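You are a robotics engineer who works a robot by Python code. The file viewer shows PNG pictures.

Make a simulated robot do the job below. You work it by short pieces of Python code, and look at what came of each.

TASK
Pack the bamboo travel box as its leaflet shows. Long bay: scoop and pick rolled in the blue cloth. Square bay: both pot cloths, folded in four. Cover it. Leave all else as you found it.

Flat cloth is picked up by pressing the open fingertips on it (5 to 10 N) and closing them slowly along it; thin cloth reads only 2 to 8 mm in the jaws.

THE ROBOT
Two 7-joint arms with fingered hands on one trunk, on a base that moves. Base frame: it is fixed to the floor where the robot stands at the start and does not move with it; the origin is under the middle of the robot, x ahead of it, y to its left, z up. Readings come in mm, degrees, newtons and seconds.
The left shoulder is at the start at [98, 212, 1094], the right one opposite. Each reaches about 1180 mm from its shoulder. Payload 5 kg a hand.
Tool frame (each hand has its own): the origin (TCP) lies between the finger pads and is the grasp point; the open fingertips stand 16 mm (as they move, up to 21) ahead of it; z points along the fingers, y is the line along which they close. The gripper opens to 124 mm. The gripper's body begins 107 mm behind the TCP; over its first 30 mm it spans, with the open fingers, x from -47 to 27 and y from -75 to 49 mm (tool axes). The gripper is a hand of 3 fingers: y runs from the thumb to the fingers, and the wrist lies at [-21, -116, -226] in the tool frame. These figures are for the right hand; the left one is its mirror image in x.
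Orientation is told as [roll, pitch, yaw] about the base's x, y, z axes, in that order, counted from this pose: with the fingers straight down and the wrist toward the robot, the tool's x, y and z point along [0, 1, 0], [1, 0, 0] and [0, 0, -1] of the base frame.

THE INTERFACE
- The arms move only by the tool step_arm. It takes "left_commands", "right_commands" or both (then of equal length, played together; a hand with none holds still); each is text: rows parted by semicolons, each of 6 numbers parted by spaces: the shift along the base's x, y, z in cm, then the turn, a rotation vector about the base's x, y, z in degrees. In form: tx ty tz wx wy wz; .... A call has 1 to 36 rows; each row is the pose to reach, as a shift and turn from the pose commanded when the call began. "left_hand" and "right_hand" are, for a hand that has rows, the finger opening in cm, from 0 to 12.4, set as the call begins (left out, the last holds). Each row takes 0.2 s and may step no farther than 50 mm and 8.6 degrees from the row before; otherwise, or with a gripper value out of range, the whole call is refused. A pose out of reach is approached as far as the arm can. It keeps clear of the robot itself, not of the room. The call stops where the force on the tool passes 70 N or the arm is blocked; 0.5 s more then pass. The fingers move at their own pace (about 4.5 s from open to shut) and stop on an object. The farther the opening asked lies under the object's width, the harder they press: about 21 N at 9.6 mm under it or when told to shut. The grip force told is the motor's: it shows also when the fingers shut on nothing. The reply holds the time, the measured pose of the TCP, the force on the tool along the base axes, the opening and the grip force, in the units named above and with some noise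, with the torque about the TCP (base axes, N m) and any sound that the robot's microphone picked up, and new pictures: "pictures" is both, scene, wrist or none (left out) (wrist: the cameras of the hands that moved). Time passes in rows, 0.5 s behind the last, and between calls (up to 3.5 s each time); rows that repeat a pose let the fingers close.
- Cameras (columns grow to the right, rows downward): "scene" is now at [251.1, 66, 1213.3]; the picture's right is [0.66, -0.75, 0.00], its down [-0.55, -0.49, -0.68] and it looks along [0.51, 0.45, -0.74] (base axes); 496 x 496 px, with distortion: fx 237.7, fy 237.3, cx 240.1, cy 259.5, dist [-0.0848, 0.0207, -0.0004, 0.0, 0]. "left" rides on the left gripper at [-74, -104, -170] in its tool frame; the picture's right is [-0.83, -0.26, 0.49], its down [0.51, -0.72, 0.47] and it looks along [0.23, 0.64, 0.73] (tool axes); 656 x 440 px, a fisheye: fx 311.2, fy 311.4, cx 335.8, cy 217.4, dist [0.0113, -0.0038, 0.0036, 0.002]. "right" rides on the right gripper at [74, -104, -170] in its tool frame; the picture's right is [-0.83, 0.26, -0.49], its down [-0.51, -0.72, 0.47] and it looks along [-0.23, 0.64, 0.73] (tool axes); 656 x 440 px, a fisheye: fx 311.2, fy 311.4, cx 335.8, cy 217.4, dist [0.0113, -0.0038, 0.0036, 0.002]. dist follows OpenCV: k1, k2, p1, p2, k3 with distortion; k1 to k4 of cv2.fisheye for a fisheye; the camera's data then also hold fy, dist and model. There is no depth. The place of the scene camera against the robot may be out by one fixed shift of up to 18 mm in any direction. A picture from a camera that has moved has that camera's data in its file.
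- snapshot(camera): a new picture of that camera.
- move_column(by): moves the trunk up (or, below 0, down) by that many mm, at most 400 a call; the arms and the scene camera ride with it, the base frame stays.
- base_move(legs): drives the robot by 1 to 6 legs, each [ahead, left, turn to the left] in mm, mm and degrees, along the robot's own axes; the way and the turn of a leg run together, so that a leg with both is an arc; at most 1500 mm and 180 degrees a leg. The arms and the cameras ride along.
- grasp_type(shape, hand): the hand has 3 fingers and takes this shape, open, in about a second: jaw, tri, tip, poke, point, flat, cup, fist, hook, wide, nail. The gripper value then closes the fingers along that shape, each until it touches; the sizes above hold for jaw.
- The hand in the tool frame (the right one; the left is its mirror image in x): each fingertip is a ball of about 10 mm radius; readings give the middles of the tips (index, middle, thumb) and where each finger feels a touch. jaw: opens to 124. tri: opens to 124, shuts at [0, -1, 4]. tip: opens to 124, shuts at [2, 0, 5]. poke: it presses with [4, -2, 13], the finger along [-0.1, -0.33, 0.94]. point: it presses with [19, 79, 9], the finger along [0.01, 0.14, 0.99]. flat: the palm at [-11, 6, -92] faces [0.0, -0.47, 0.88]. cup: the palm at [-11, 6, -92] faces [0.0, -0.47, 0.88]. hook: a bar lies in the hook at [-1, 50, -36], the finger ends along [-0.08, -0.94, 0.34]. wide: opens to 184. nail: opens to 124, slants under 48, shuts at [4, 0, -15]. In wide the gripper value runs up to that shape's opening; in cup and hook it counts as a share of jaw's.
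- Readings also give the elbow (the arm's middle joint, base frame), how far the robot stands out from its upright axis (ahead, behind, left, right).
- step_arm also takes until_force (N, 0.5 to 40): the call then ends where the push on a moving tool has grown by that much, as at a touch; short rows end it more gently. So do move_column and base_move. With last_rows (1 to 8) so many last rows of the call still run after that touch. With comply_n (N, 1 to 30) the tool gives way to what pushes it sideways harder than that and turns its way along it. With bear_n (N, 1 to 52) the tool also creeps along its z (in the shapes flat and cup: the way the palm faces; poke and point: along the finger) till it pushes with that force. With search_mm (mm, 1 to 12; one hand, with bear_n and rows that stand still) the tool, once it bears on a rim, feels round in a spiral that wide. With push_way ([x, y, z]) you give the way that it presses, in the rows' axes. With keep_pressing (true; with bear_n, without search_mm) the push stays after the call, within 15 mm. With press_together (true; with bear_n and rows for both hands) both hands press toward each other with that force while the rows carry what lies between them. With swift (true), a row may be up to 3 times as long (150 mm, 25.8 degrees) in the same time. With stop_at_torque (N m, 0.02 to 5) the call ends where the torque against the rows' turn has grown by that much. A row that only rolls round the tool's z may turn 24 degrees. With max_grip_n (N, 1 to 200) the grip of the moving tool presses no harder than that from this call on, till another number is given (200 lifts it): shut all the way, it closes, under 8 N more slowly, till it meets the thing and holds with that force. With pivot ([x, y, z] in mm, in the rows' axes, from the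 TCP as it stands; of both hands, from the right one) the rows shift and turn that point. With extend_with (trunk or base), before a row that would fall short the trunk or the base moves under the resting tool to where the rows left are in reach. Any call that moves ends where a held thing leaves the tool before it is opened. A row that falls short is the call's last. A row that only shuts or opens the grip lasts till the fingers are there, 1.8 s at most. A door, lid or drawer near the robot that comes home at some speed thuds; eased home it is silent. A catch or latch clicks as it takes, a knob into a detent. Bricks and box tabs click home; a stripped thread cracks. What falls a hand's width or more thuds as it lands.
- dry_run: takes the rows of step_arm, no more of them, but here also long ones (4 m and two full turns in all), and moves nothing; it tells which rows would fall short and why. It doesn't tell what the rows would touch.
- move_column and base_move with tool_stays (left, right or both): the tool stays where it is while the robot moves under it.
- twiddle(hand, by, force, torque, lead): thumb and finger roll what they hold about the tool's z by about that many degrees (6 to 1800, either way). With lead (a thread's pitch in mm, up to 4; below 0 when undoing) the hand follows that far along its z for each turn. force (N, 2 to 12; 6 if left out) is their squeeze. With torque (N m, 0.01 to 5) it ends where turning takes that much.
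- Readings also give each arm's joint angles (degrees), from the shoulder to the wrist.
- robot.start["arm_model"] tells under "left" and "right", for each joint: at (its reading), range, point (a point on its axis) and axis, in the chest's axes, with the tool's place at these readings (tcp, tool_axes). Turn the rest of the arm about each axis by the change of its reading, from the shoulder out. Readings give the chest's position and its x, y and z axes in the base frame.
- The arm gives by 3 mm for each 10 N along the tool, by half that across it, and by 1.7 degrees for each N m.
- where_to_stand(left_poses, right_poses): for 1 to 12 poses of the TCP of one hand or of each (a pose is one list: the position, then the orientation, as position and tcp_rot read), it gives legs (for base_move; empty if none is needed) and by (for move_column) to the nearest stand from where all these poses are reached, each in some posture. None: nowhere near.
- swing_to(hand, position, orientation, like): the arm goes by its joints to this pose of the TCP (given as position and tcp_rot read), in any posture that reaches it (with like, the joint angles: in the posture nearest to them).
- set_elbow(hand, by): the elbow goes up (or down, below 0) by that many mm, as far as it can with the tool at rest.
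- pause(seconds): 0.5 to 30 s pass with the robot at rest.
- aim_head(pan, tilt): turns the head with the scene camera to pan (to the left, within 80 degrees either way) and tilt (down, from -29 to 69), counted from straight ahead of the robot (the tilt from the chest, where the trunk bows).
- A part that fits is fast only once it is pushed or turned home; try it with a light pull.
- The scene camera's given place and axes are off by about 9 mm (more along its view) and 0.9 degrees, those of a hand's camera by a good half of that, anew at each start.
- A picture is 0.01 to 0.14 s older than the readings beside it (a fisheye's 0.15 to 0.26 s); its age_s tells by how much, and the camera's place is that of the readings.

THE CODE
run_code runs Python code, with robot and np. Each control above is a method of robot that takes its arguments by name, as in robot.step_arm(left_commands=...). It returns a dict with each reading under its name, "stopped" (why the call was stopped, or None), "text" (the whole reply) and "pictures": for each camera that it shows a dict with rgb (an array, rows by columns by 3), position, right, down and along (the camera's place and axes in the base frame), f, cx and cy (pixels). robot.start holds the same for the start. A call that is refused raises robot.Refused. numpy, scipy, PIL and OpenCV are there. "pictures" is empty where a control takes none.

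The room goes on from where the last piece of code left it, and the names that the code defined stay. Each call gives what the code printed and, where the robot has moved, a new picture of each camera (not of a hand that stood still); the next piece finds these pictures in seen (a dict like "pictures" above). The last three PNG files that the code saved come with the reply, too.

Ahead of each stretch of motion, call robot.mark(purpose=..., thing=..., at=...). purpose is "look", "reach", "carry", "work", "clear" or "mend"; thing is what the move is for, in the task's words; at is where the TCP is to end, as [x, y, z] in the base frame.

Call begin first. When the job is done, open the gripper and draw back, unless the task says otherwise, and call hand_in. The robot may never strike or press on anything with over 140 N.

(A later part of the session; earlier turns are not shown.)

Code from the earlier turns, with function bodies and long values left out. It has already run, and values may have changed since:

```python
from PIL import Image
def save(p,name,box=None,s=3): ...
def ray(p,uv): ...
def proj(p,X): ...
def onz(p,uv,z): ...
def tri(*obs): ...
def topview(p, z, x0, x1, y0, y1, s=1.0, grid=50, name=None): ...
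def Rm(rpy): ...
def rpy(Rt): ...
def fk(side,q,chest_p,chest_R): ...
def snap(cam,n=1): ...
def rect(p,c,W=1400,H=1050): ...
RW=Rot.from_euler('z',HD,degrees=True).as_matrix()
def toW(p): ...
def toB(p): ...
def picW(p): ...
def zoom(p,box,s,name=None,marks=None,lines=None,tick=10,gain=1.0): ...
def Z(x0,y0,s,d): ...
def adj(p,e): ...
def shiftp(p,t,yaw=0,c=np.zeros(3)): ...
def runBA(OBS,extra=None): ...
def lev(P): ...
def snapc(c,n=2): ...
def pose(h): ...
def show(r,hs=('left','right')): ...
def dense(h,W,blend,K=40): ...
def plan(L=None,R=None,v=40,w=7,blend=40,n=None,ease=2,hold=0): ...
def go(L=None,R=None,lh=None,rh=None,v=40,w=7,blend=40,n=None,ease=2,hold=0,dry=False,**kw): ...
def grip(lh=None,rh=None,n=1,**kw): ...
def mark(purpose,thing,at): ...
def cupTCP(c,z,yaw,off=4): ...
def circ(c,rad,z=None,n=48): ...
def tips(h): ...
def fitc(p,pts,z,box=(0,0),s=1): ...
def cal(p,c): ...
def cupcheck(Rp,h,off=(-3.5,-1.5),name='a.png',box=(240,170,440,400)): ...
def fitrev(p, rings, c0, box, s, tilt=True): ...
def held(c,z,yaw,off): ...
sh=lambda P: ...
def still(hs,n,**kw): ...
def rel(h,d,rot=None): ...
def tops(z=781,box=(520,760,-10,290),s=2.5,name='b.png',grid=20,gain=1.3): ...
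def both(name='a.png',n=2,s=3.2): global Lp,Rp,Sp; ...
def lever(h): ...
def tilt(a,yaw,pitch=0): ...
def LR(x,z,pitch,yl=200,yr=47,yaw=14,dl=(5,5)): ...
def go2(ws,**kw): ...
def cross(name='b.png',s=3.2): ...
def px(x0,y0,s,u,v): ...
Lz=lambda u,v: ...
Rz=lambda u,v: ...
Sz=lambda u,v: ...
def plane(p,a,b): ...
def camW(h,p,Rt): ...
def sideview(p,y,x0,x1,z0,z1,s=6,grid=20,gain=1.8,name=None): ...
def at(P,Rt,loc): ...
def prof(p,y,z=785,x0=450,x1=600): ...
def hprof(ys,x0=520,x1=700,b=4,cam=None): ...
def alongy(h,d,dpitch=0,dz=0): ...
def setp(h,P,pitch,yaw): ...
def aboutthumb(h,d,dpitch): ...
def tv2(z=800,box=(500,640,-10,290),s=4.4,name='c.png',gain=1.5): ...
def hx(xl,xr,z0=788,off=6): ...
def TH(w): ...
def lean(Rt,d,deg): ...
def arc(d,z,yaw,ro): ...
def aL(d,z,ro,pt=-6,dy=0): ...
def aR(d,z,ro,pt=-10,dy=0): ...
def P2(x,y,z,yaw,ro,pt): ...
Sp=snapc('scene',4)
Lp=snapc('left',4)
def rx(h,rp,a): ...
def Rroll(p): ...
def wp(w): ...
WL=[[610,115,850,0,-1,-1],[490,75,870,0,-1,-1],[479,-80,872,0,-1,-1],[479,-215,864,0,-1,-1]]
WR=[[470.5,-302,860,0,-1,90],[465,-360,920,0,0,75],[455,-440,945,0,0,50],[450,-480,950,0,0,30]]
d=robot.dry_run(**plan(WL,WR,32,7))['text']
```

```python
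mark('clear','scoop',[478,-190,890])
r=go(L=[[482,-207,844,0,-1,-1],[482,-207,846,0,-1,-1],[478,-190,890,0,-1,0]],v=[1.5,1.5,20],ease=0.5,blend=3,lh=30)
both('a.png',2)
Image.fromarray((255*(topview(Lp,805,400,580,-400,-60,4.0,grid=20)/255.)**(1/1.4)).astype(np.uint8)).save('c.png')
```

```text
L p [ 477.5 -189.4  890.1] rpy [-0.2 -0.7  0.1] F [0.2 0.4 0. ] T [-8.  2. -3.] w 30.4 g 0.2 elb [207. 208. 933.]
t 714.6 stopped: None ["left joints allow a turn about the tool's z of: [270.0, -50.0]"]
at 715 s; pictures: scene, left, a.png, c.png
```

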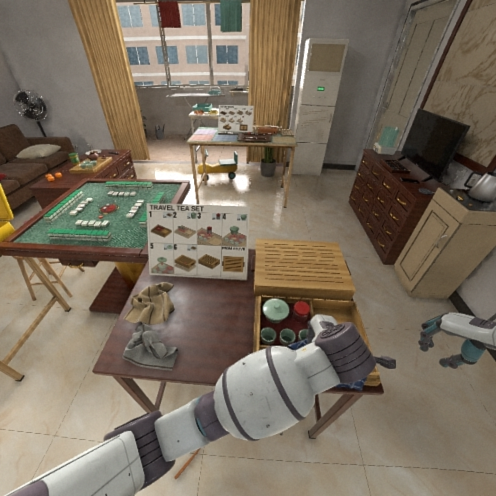

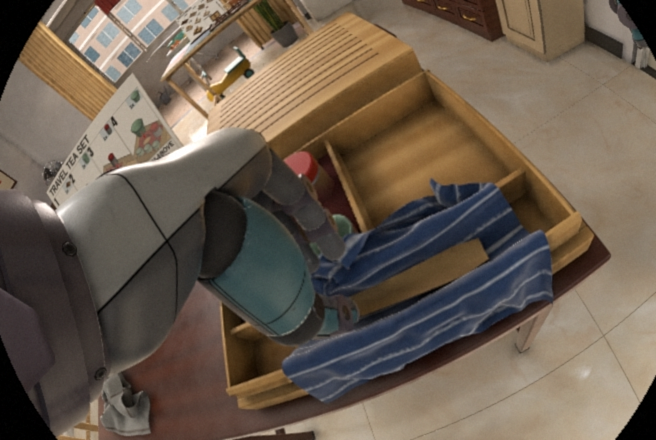

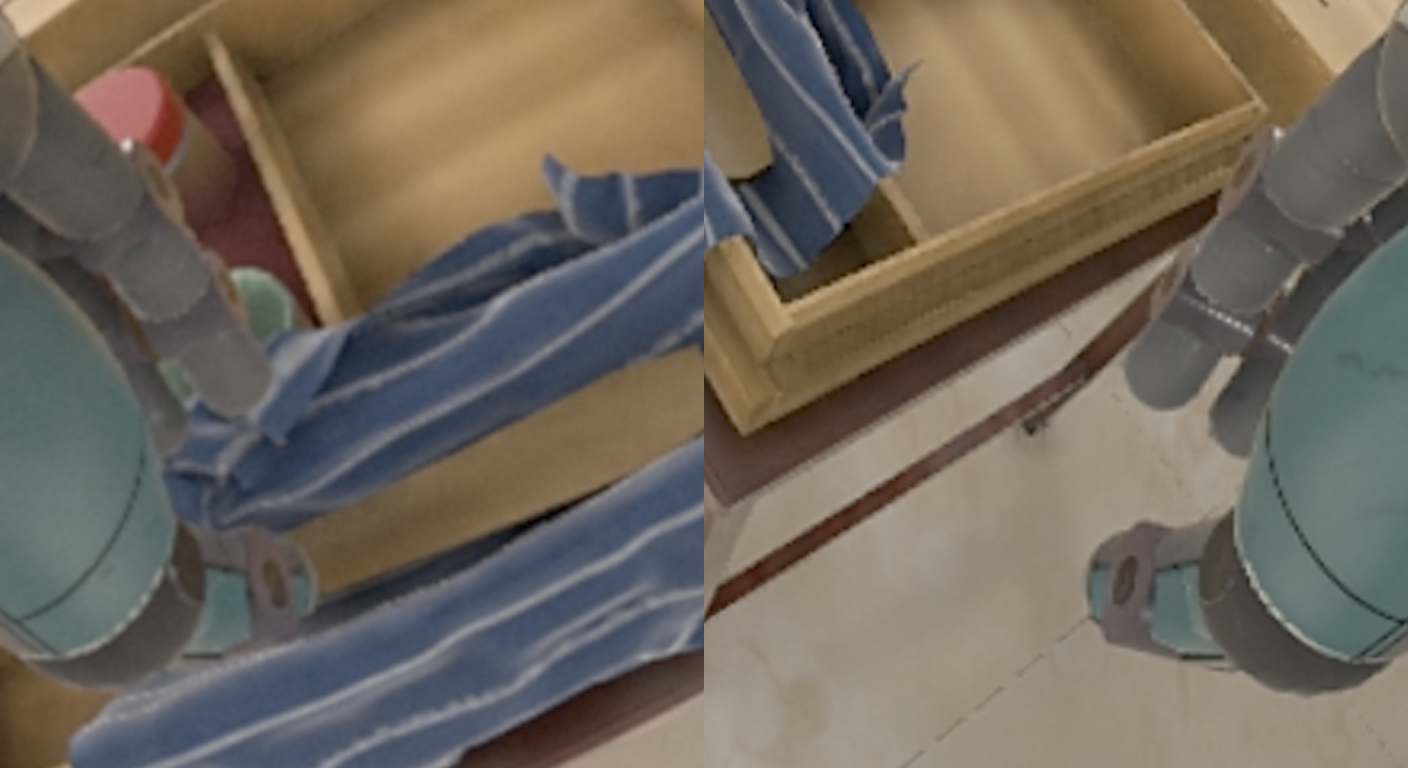

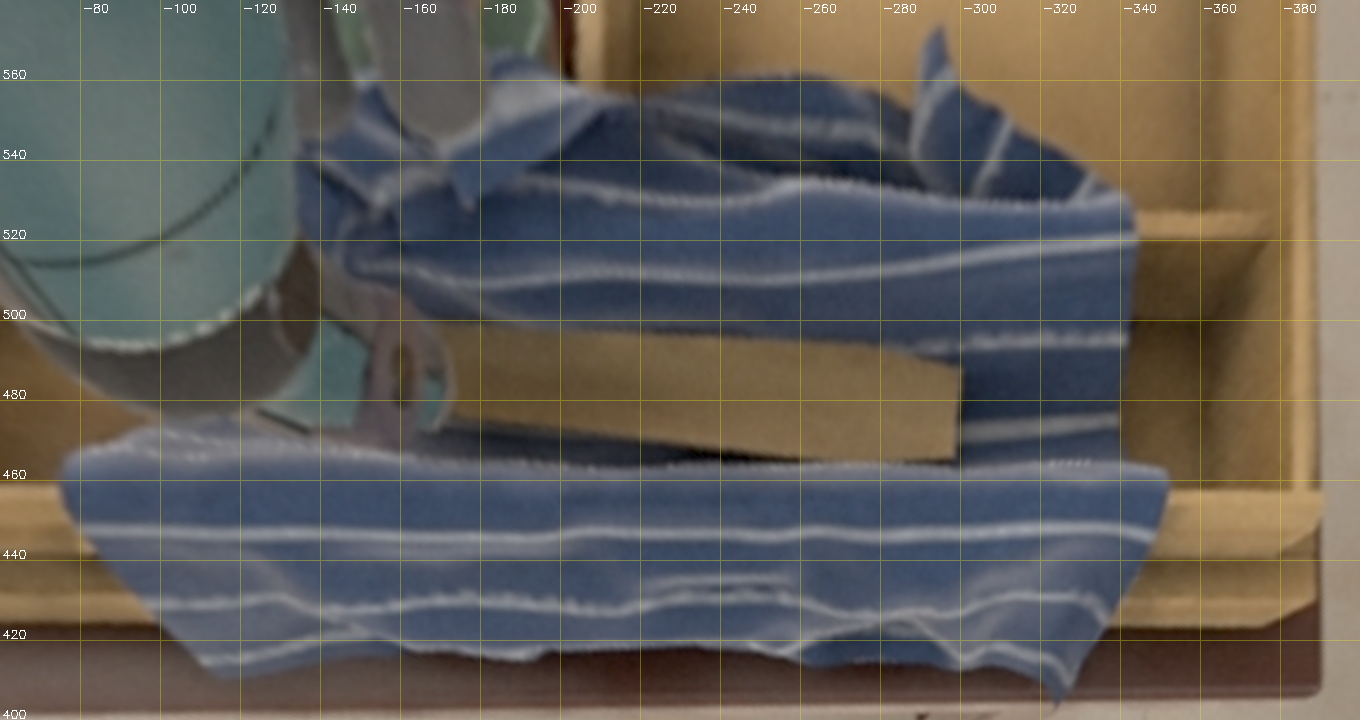

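```python
def poseB(p,rp): return [float(x) for x in toB(p)]+[float(x) for x in rpy(RW@Rm(rp))]
for yaw in (54,):
    for pitch in (0,-15):
        for h in ('left','right'):
            q=robot.where_to_stand(**{h+'_poses':[poseB([272,275,16],[0,pitch,yaw]),poseB([272,275,150],[0,pitch,yaw])]})
            print(h,yaw,pitch,q['text'])
am=robot.start['arm_model']['left']
print(am)
print(robot.start['text'])
```

```text
left 54 0 legs: []
by: -400.0
right 54 0 legs: [[-150.0, 75.0, 0.0]]
by: -500.0
left 54 -15 legs: [[0.0, -75.0, 0.0]]
by: -500.0
right 54 -15 legs: [[-225.0, 75.0, 0.0]]
by: -500.0
{'at': [30.1, 69.3, 50.13, 126.11, 80.74, -103.03, 20.09], 'range': [[-66.0, 170.0], [-23.0, 147.0], [-147.0, 147.0], [2.0, 144.0], [-164.0, 164.0], [-115.0, 115.0], [-172.0, 172.0]], 'point': [[20.0, 127.9, 0.0], [20.0, 211.7, 0.0], [45.4, 346.0, -43.9], [111.8, 669.0, -112.4], [128.5, 654.9, 31.7], [144.3, 555.2, 314.5], [196.9, 555.2, 298.5]], 'axis': [[0.0, -1.0, 0.0], [0.8651, 0.0, 0.5015], [-0.1773, -0.9355, 0.3057], [0.9648, -0.2265, -0.1338], [-0.0526, 0.3321, -0.9418], [-0.0992, -0.9402, -0.326], [-0.9563, -0.0005, 0.2925]], 'slides': [False, False, False, False, False, False, False], 'tcp': [370.5, 533.9, 200.2], 'tool_axes': [[-0.0014, 1.0, -0.0027], [0.8091, 0.0027, 0.5876], [0.5876, -0.0013, -0.8091]]}
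time_s: 0.0
left_position: [498.8, 533.8, 1051.2]
left_tcp_rot: [-0.1, -0.2, 0.1]
left_wrist_force: [0.0, 0.0, 0.0]
left_ft_torque: [0.0, 0.0, 0.0]
left_gripper_width: 123.6
left_gripper_force: 0.1
left_shape: jaw
left_fingertips: [[-9.2, 70.8, 3.8], [15.7, 70.5, 3.9], [-0.8, -71.8, 2.1]]
left_joint angles: [30.1, 69.3, 50.1, 126.1, 80.7, -103.0, 20.1]
left_elbow: [105.9, 669.2, 948.8]
right_position: [690.0, 67.3, 1089.3]
right_tcp_rot: [-0.3, 0.0, 0.2]
right_wrist_force: [0.0, 0.0, 0.0]
right_ft_torque: [0.0, 0.0, 0.0]
right_gripper_width: 123.8
right_gripper_force: 0.1
right_shape: jaw
right_fingertips: [[8.7, 71.0, 3.5], [-15.2, 72.4, 5.7], [0.4, -71.9, 1.8]]
right_joint angles: [140.4, 25.0, -78.3, 110.3, 71.5, -98.6, 81.4]
right_elbow: [529.1, -382.1, 1213.7]
trunk travel left (down, up): [-283.0, 281.0]
robot x, y, heading: [2.9, 1.6, 0.1]
stands out: [790.0, 300.0, 750.0, 460.0]
chest position: [81.3, 0.2, 1105.5]
chest axes: [[0.8112, -0.0001, -0.5848], [0.0001, 1.0, 0.0], [0.5848, 0.0, 0.8112]]
head pan, tilt: [41.2, 47.4]
at 715 s; pictures: scene
```

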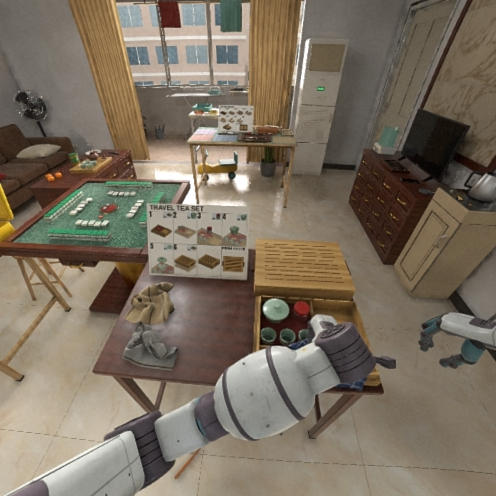

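```python
q=robot.where_to_stand(left_poses=[poseB([572,275,16],[0,0,54]),poseB([572,275,150],[0,0,54])]); print(q['text'])
WL=[[490,-60,915,0,0,10],[560,270,905,0,0,45]]
print(robot.dry_run(**plan(WL,None,45,7.5))['text'])
mark('mend','pick',[272,275,16])
r=go(L=WL,v=45,w=7.5,lh=34)
Sp=snapc('scene',3); S715=Sp
zoom(Sp,(230,280,400,400),7,'b.png',tick=0,gain=1.3)
zoom(Sp,(110,270,200,380),9,'c.png',tick=0,gain=1.3)
```

```text
legs: []
by: -500.0
every row is in reach
left fingertips at the last pose, as now bent (base frame): [[1021.0, 724.0, 900.0], [1034.0, 744.0, 901.0], [982.0, 759.0, 901.0]]
L p [559.4 270.6 904.7] rpy [ 0.1  0.1 44.7] F [ 0.4  0.3 -0.3] T [-5.  4. -1.] w 33.4 g 0.1 elb [126. 438. 964.]
t 717.5 stopped: None ["left joints allow a turn about the tool's z of: [270.0, -70.0]"]
at 718 s; pictures: scene, left, b.png, c.png
```

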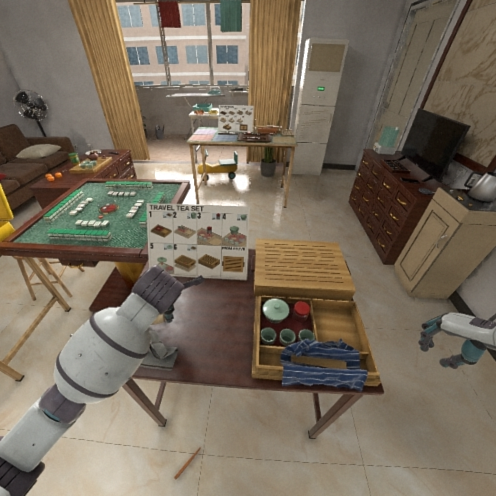

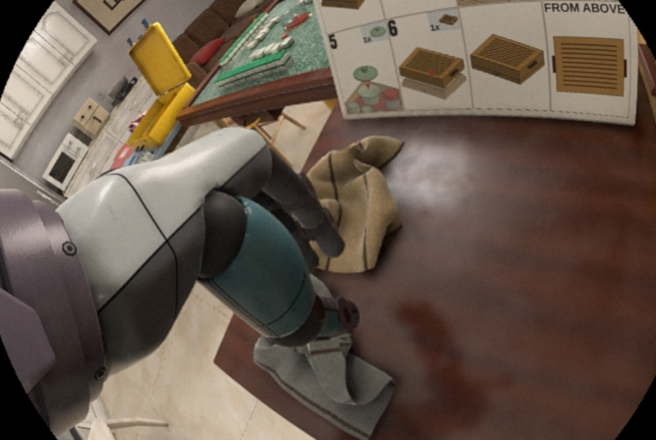

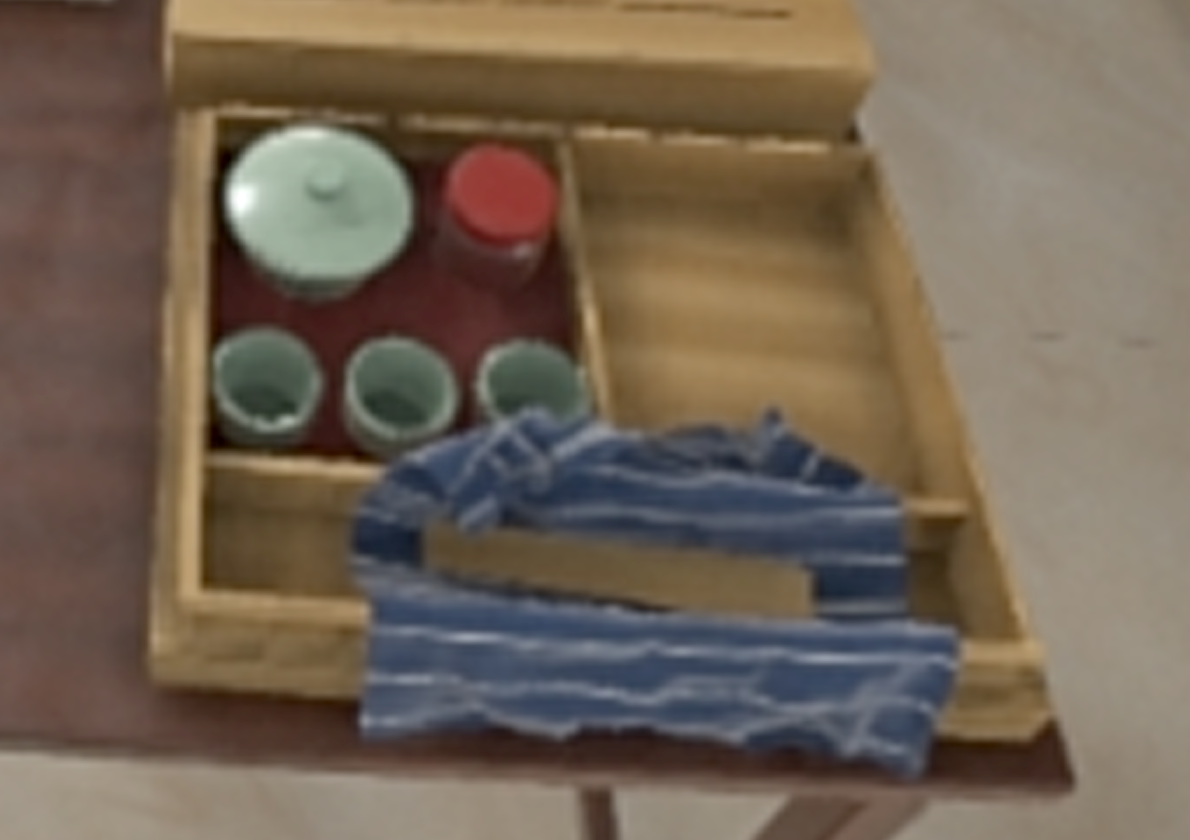

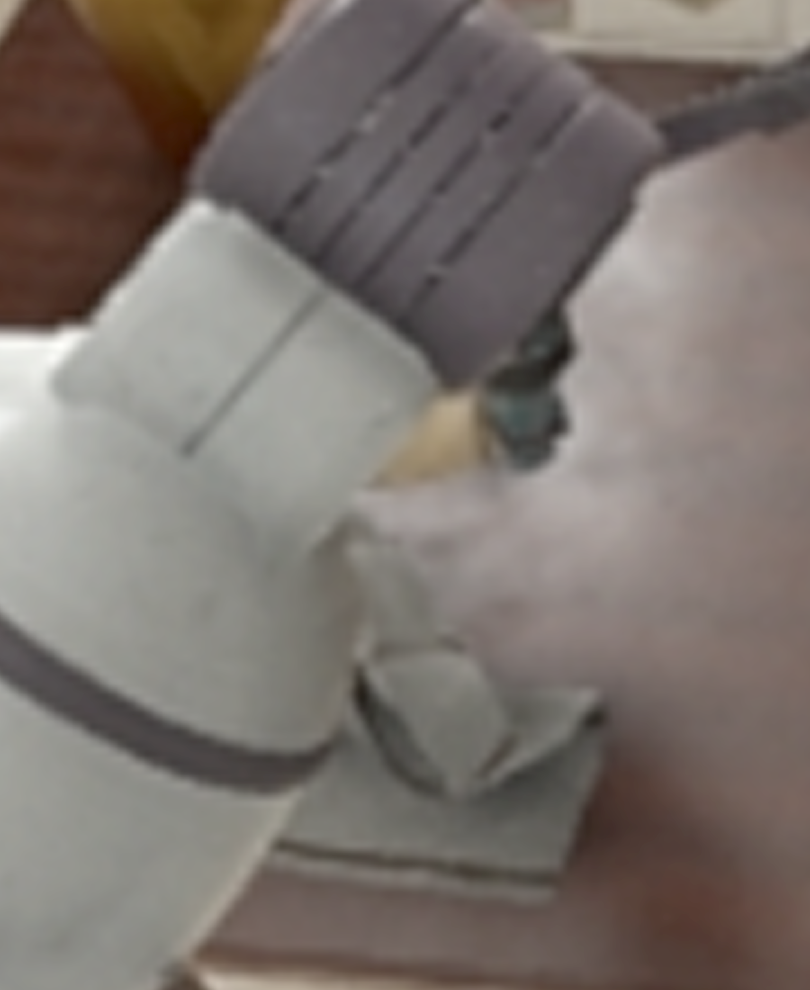

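```python
L717=snapc('left',3)
print(onz(L717,[(165,422),(110,432),(95,400)],0))
r=robot.base_move(legs=[[-290,0,0]]); show(r); print([l for l in r['text'].split('\n') if l.startswith(('robot x','stands','chest','trunk'))])
Sp=snapc('scene',2); S719=Sp
Lp=snapc('left',2)
print(proj(Sp,[[211,320,6],[343,223,6]]),proj(Lp,[[211,320,6],[343,223,6]]))
```

```text
[[ -503.7  1584.7     0. ]
 [-1128.1  2216.6     0. ]
 [-1157.3  2693.2     0. ]]
L p [270.8 269.8 904.5] rpy [ 0.2  0.  44.7] F [ 0.5 -0.  -0.3] T [0. 7. 2.] w 33.4 g 0.0 elb [-162.  438.  964.]
R p [ 160.9 -479.8  949.6] rpy [ 0.2  0.1 29.8] F [0.4 0.2 0. ] T [-3.  6.  2.] w 27.4 g 0.1 elb [-312. -691. 1350.]
t 720.2 stopped: None []
['trunk travel left (down, up): [-553.0, 10.0]', 'robot x, y, heading: [567.5, 1520.8, -78.3]', 'stands out: [620.0, 260.0, 530.0, 770.0]', 'chest position: [563.3, 1527.3, 1373.3]', 'chest axes: [[0.2018, -0.966, -0.1616], [0.9789, 0.2045, 0.0], [0.033, -0.1582, 0.9869]]']
[[188.  413.1]
 [208.8 390.5]] [[450.9 372.8]
 [491.9 343.3]]
at 720 s; pictures: scene, right, left
```

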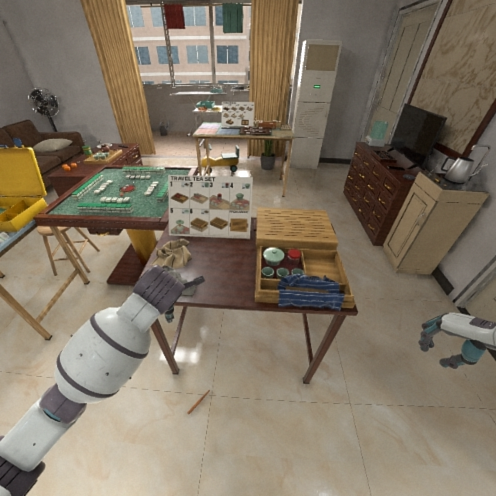

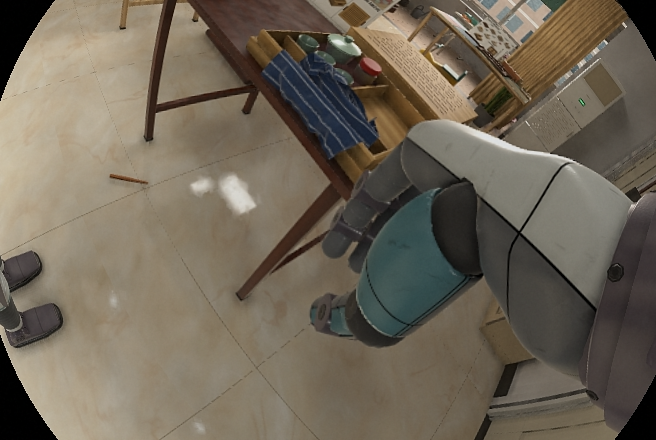

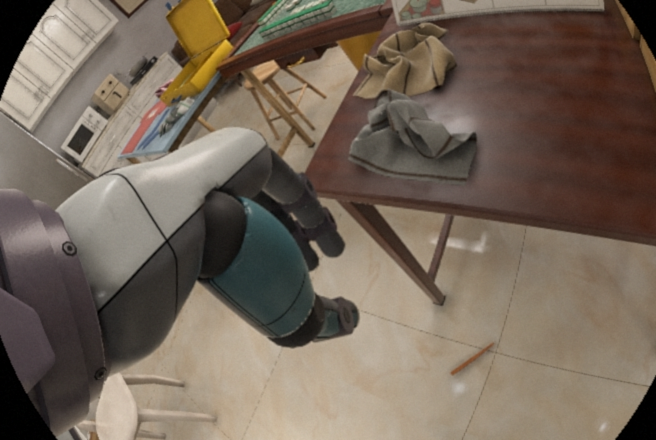

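```python
L720=Lp
r=robot.move_column(by=-400); show(r); print([l for l in r['text'].split('\n') if l.startswith(('robot x','stands','chest','trunk'))])
print(toW(r['chest position']) if 'chest position' in r else list(r.keys()))
go(L=[[272,275,150,0,0,54],[272,275,16,0,0,54]],dry=True)
```

```text
L p [270.6 270.3 505.5] rpy [-0.1 -0.1 44.6] F [ 0.2  0.3 -0.2] T [-4.  3. -1.] w 33.4 g 0.1 elb [-187.  275.  482.]
R p [ 160.6 -479.9  550.7] rpy [-0.1  0.1 29.8] F [0.2 0.5 0.6] T [-12.   7.   0.] w 27.4 g 0.1 elb [-221. -670. 1089.]
t 725.6 stopped: None []
['trunk travel left (down, up): [-153.0, 410.0]', 'robot x, y, heading: [567.5, 1520.9, -78.3]', 'stands out: [620.0, 310.0, 340.0, 750.0]', 'chest position: [589.0, 1406.2, 970.3]', 'chest axes: [[0.1504, -0.7202, -0.6773], [0.9789, 0.2045, -0.0001], [0.1386, -0.6629, 0.7357]]']
[-172.5   -0.7  970.3]
DRY [15] every row is in reach
left fingertips at the last pose, as now bent (base frame): [[971.0, 1009.0, 11.0], [981.0, 1031.0, 11.0], [924.0, 1038.0, 12.0]]
at 726 s; pictures: scene, right, left
```

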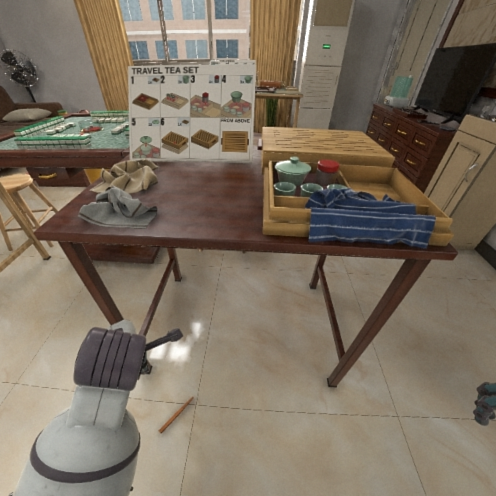

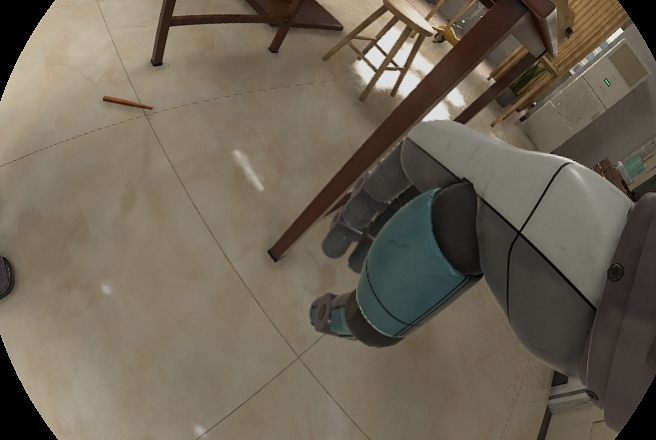

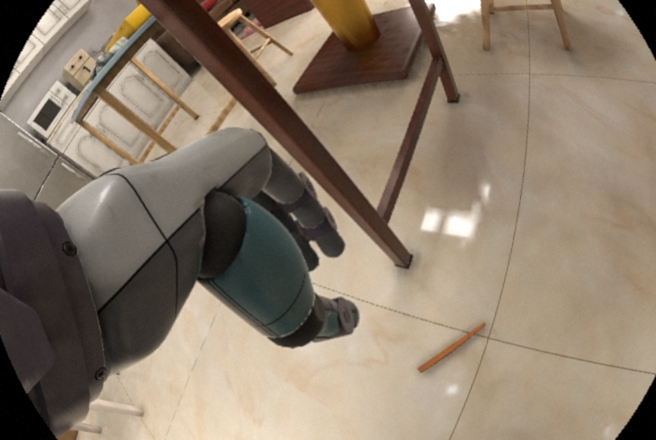

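```python
S726=snapc('scene',4); L726=snapc('left',2)
e1=onz(L726,(419.5,370.5),6); e2=onz(L726,(484.5,324.5),6); print(e1,e2, onz(S726,[(161,431),(192,398)],6))
c=e1*0.56+e2*0.44; yaw=np.degrees(np.arctan2(*(e2-e1)[[1,0]]))+90; print(c,yaw)
r=go(L=[[c[0],c[1],80,0,-1,yaw]],v=45)
Lp=snapc('left',2)
Image.fromarray((255*(topview(Lp,10,180,370,190,350,5,grid=20)/255.)**(1/1.1)).astype(np.uint8)).save('c.png')
zoom(S726,(240,110,470,260),6,'b.png',tick=0,gain=1.2)
zoom(S726,(60,140,180,245),10,'a.png',tick=0,gain=1.2)
```

```text
[207.9 317.6   6. ] [342.  218.6   6. ] [[214.  315.9   6. ]
 [342.5 222.9   6. ]]
[266.9 274.    6. ] 53.55797827682383
L p [267.  273.5  79.3] rpy [ 0.2 -0.9 53.4] F [ 0.3  0.4 -0.2] T [-7.  4. -1.] w 33.4 g 0.2 elb [-205.  307.  490.]
t 728.7 stopped: None ["left joints allow a turn about the tool's z of: [360.0, -30.0]"]
at 729 s; pictures: scene, left, c.png, b.png, a.png
```

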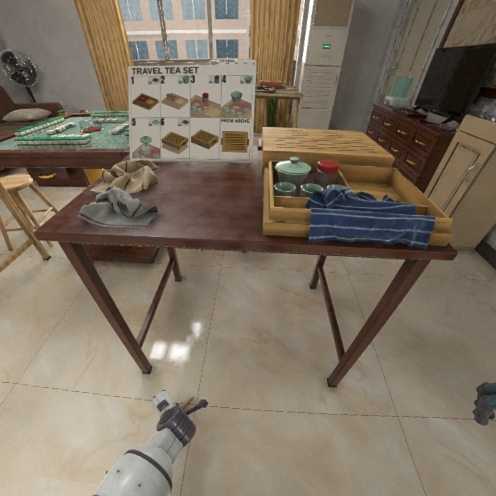

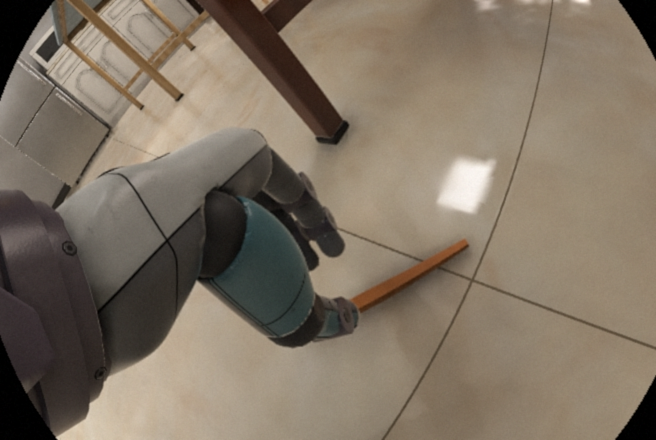

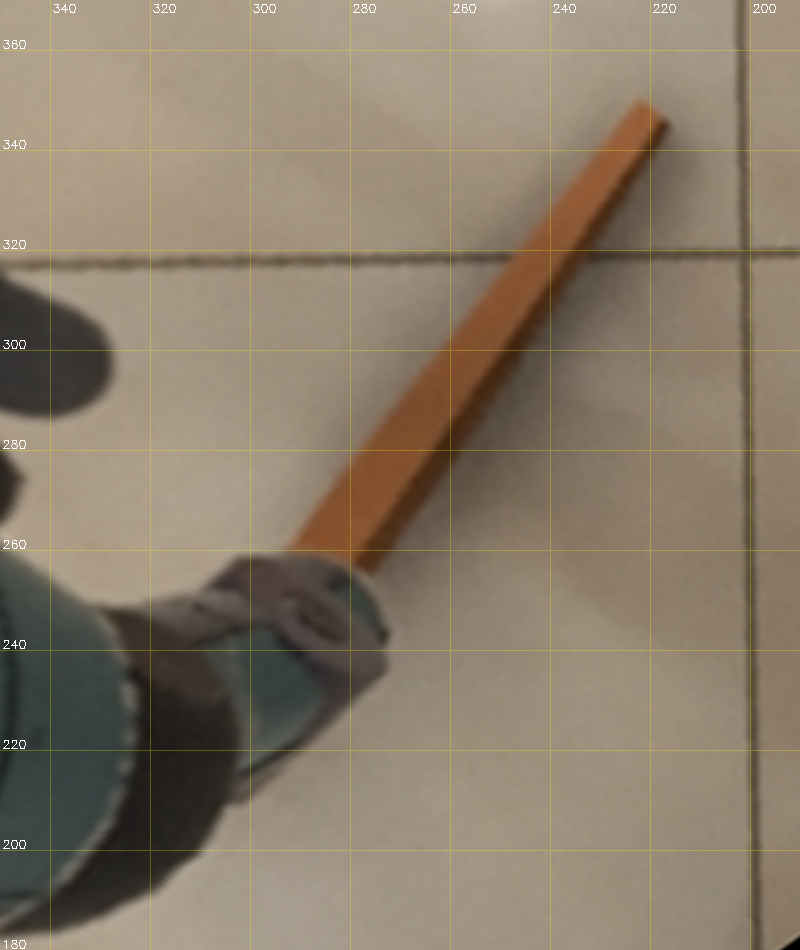

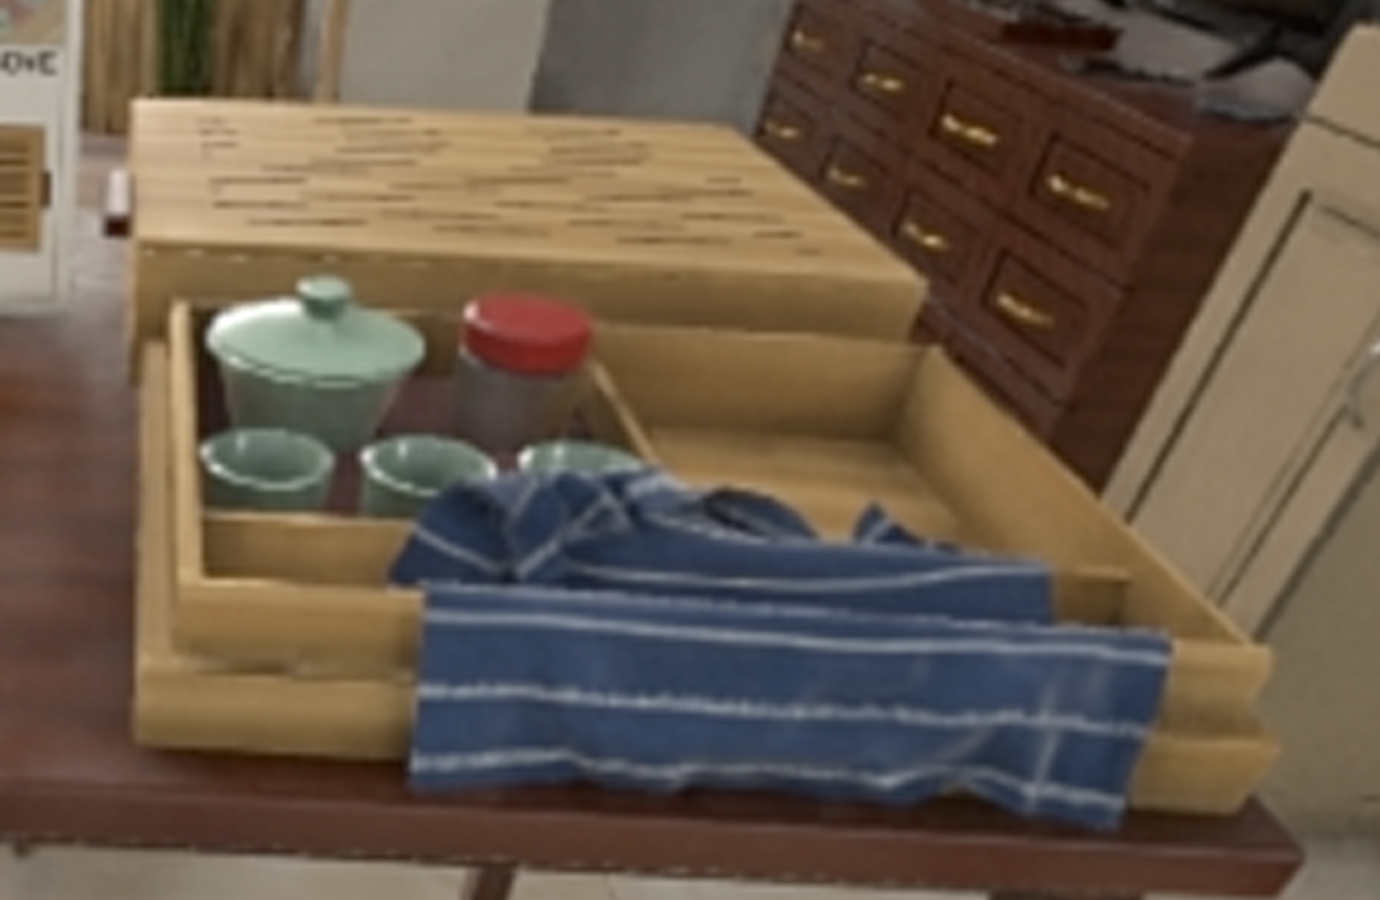

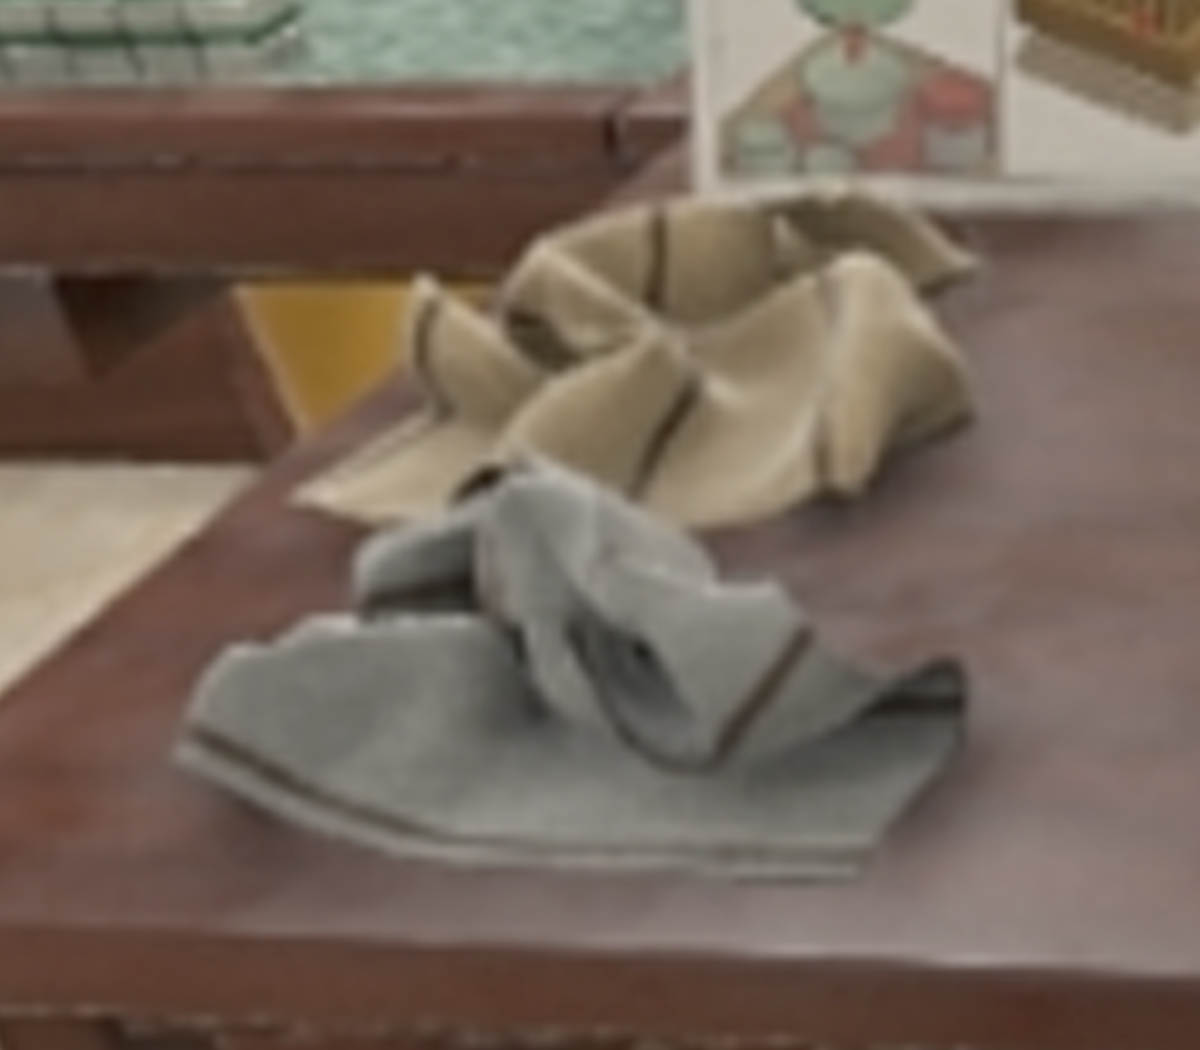

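```python
mark('reach','pick',[262,281,18])
r=go(L=[[262,281,32,0,-0.5,54]],n=3,ease=1)
r=go(L=[[262,281,8,0,-0.5,54]],n=6,ease=0.5,until_force=2.5)
both('a.png',2)
```

```text
L p [261.9 280.9  32.3] rpy [ 0.  -0.4 54. ] F [0.5 0.3 0.3] T [-6.  9.  1.] w 33.4 g 0.0 elb [-191.  297.  487.]
t 729.7 stopped: None ["left joints allow a turn about the tool's z of: [360.0, -40.0]"]
L p [261.7 281.   19.4] rpy [-0.  -0.3 54. ] F [-0.3  0.5  1.3] T [-12.  12.  -3.] w 34.0 g 0.0 elb [-179.  305.  488.]
t 731.2 stopped: stopped in row 5 (left hand): the force on the tool changed by as much as was asked; the commanded pose now lies on the row's line, as far along as the tool got ['left_touch: [-, -, [-4.9, -32.5, 16.7]]', "left joints allow a turn about the tool's z of: [360.0, -40.0]", "stopped in row 5 (left hand): the force on the tool changed by as much as was asked; the commanded pose now lies on the row's line, as far along as the tool got"]
at 731 s; pictures: scene, left, a.png
```

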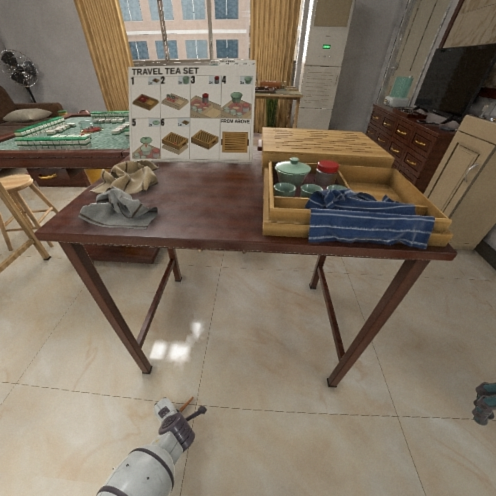

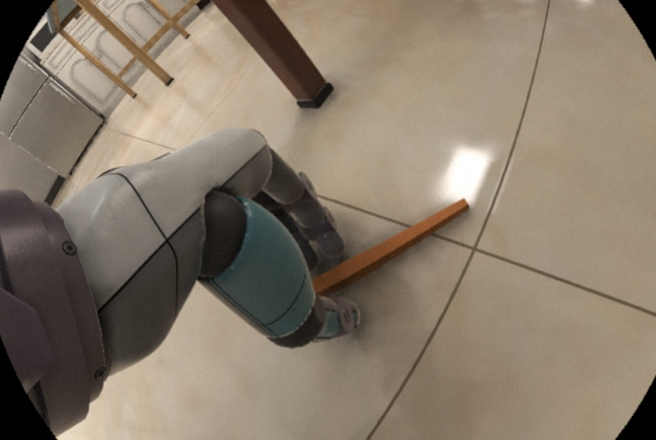

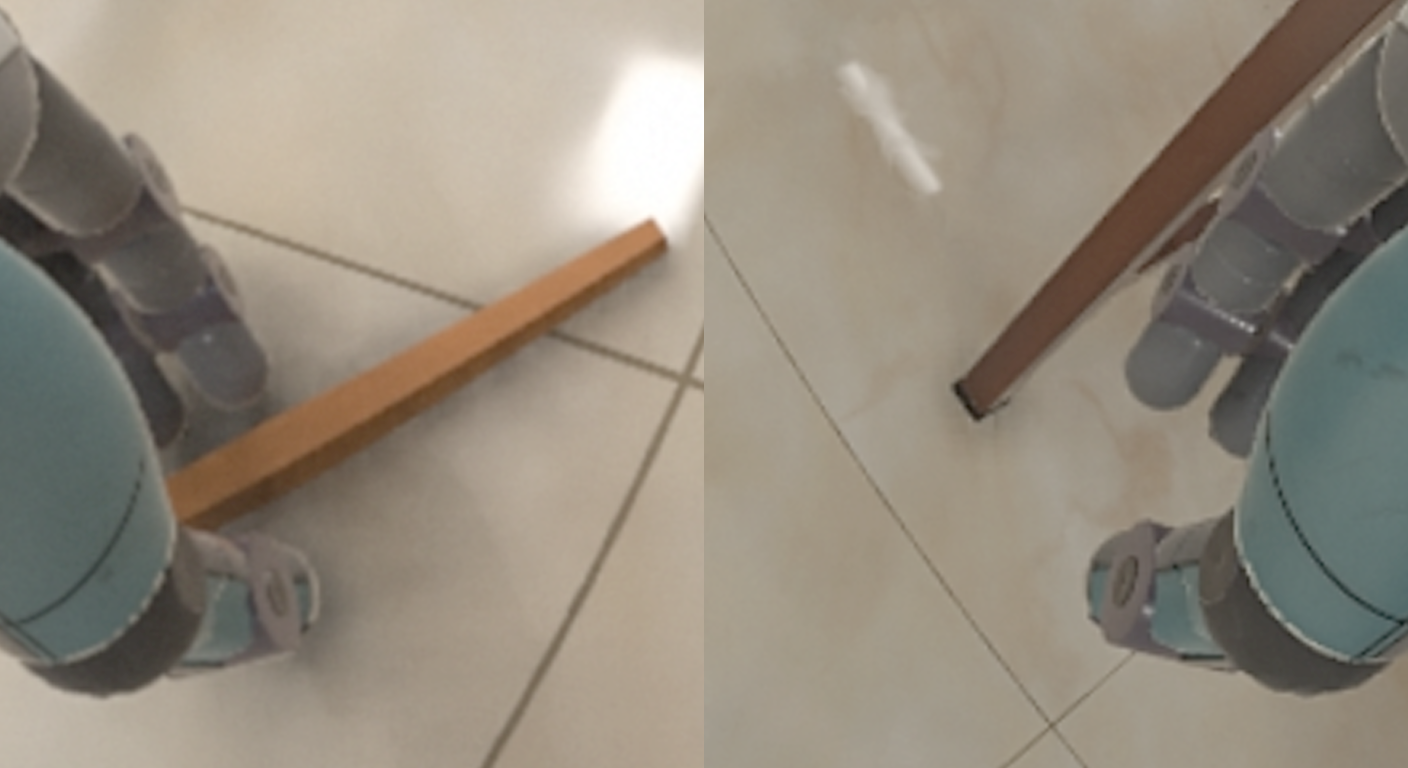

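```python
r=still(['left'],10,lh=0,bear_n=3.5,max_grip_n=10)
print(r['left_fingertips'])
mark('carry','pick',[262,281,300])
r=go(L=[[262,281,44,0,-0.5,54]],n=4,ease=1)
both('a.png',2)
```

```text
L p [262.3 280.6  19.5] rpy [-0.  -0.3 54. ] F [-0.4 -0.2  3.1] T [-11.  11.   0.] w 6.8 g 9.9 elb [-178.  304.  488.]
t 735.2 stopped: None ['left_touch: [[-9.0, 5.8, 5.7], [15.9, 5.1, 5.1], [-0.6, -9.5, 7.0]]', "left joints allow a turn about the tool's z of: [360.0, -40.0]"]
[[-8.5, 13.0, 4.6], [15.8, 12.9, 5.5], [0.2, -14.0, 4.3]]
L p [261.9 281.8  42.1] rpy [ 0.3 -0.8 54.5] F [ 0.2  0.3 -0.3] T [-3.  3. -1.] w 6.8 g 10.0 elb [-190.  307.  490.]
t 736.3 stopped: None ['left_touch: [[-8.7, 6.3, 5.3], [15.5, 5.1, 5.1], [0.6, -6.0, 5.8]]', "left joints allow a turn about the tool's z of: [360.0, -40.0]"]
at 736 s; pictures: scene, left, a.png
```

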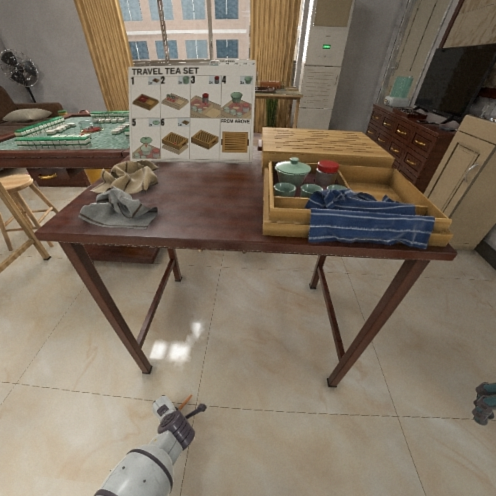

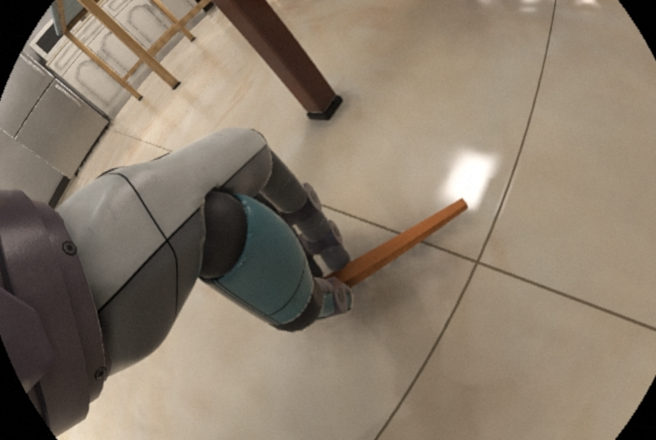

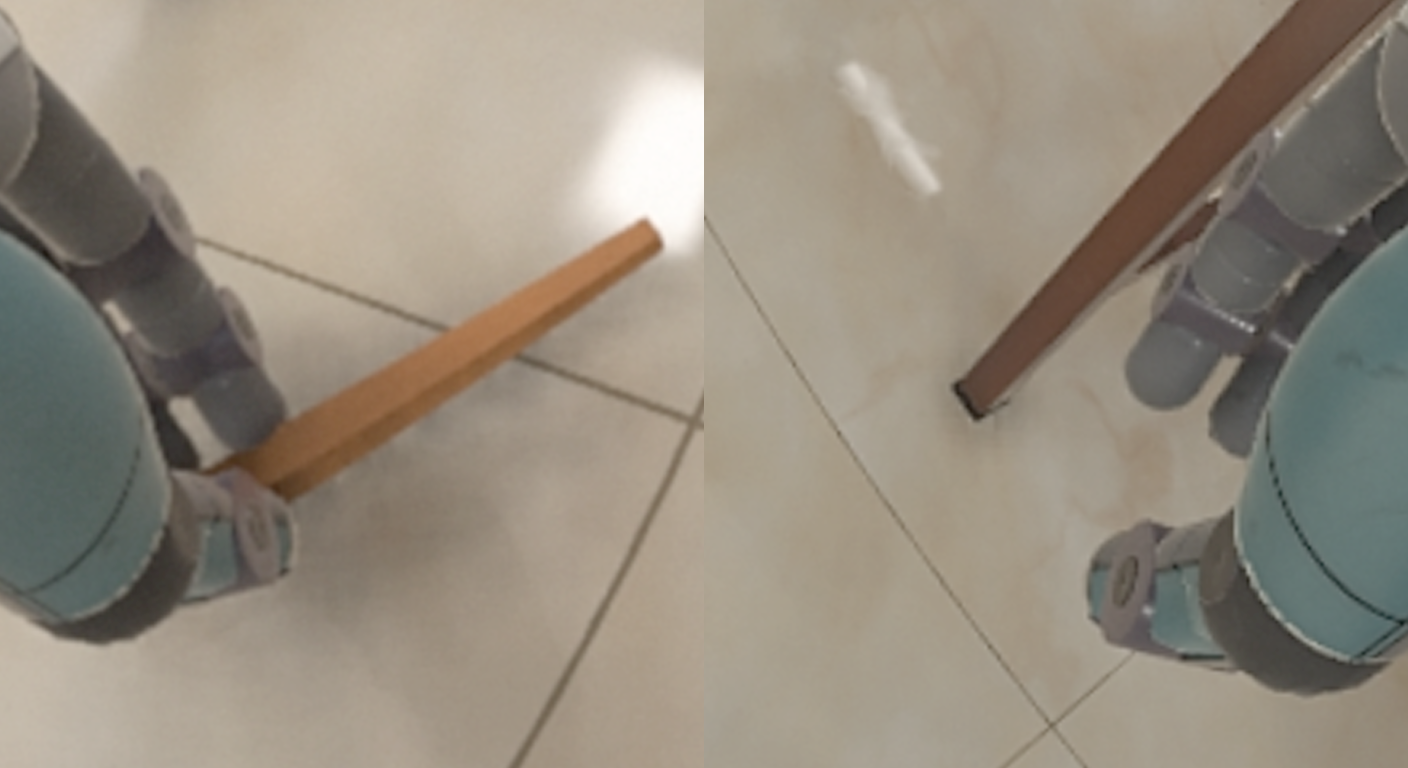

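```python
WL=[[262,270,150,0,-0.5,50],[280,20,520,0,-1,0]]
print(robot.dry_run(**plan(WL,None,40,7,80))['text'])
mark('carry','pick',[470,-195,920])
r=go(L=WL,v=40,w=7,blend=80)
if r['left_gripper_force']>6:
    r=robot.move_column(by=400); show(r); print([l for l in r['text'].split('\n') if l.startswith(('robot x','stands','chest','trunk'))])
```

```text
every row is in reach
left fingertips at the last pose, as now bent (base frame): [[695.0, 953.0, 516.0], [720.0, 958.0, 516.0], [699.0, 981.0, 517.0]]
L p [279.8  19.9 520.2] rpy [ 0.1 -1.  -0.2] F [ 0.1  0.4 -0.1] T [-6.  2. -4.] w 6.8 g 9.7 elb [-76. 326. 500.]
t 739.9 stopped: None ['left_touch: [[-9.0, 6.4, 5.7], [16.6, 5.1, 4.9], [1.0, -6.0, 4.7]]', "left joints allow a turn about the tool's z of: [280.0, -30.0]"]
L p [279.7  19.8 918.1] rpy [-0.2 -0.9 -0.2] F [ 0.3  0.4 -0.3] T [-9.  2. -4.] w 5.8 g 9.8 elb [-159.  241.  907.]
R p [ 160. -480.  948.] rpy [ 0.1  0.2 29.8] F [ 0.2  0.2 -0.2] T [-2.  8.  3.] w 27.4 g 0.0 elb [-285. -691. 1400.]
t 745.4 stopped: None ['left_touch: [[-9.4, 6.6, 5.8], [15.5, 5.4, 4.3], [0.1, -5.8, 5.2]]']
['trunk travel left (down, up): [-554.0, 10.0]', 'robot x, y, heading: [567.5, 1520.8, -78.3]', 'stands out: [630.0, 260.0, 320.0, 770.0]', 'chest position: [563.2, 1528.5, 1374.0]', 'chest axes: [[0.202, -0.9665, -0.1586], [0.9788, 0.2046, -0.0001], [0.0325, -0.1552, 0.9873]]']
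at 745 s; pictures: scene, right, left
```

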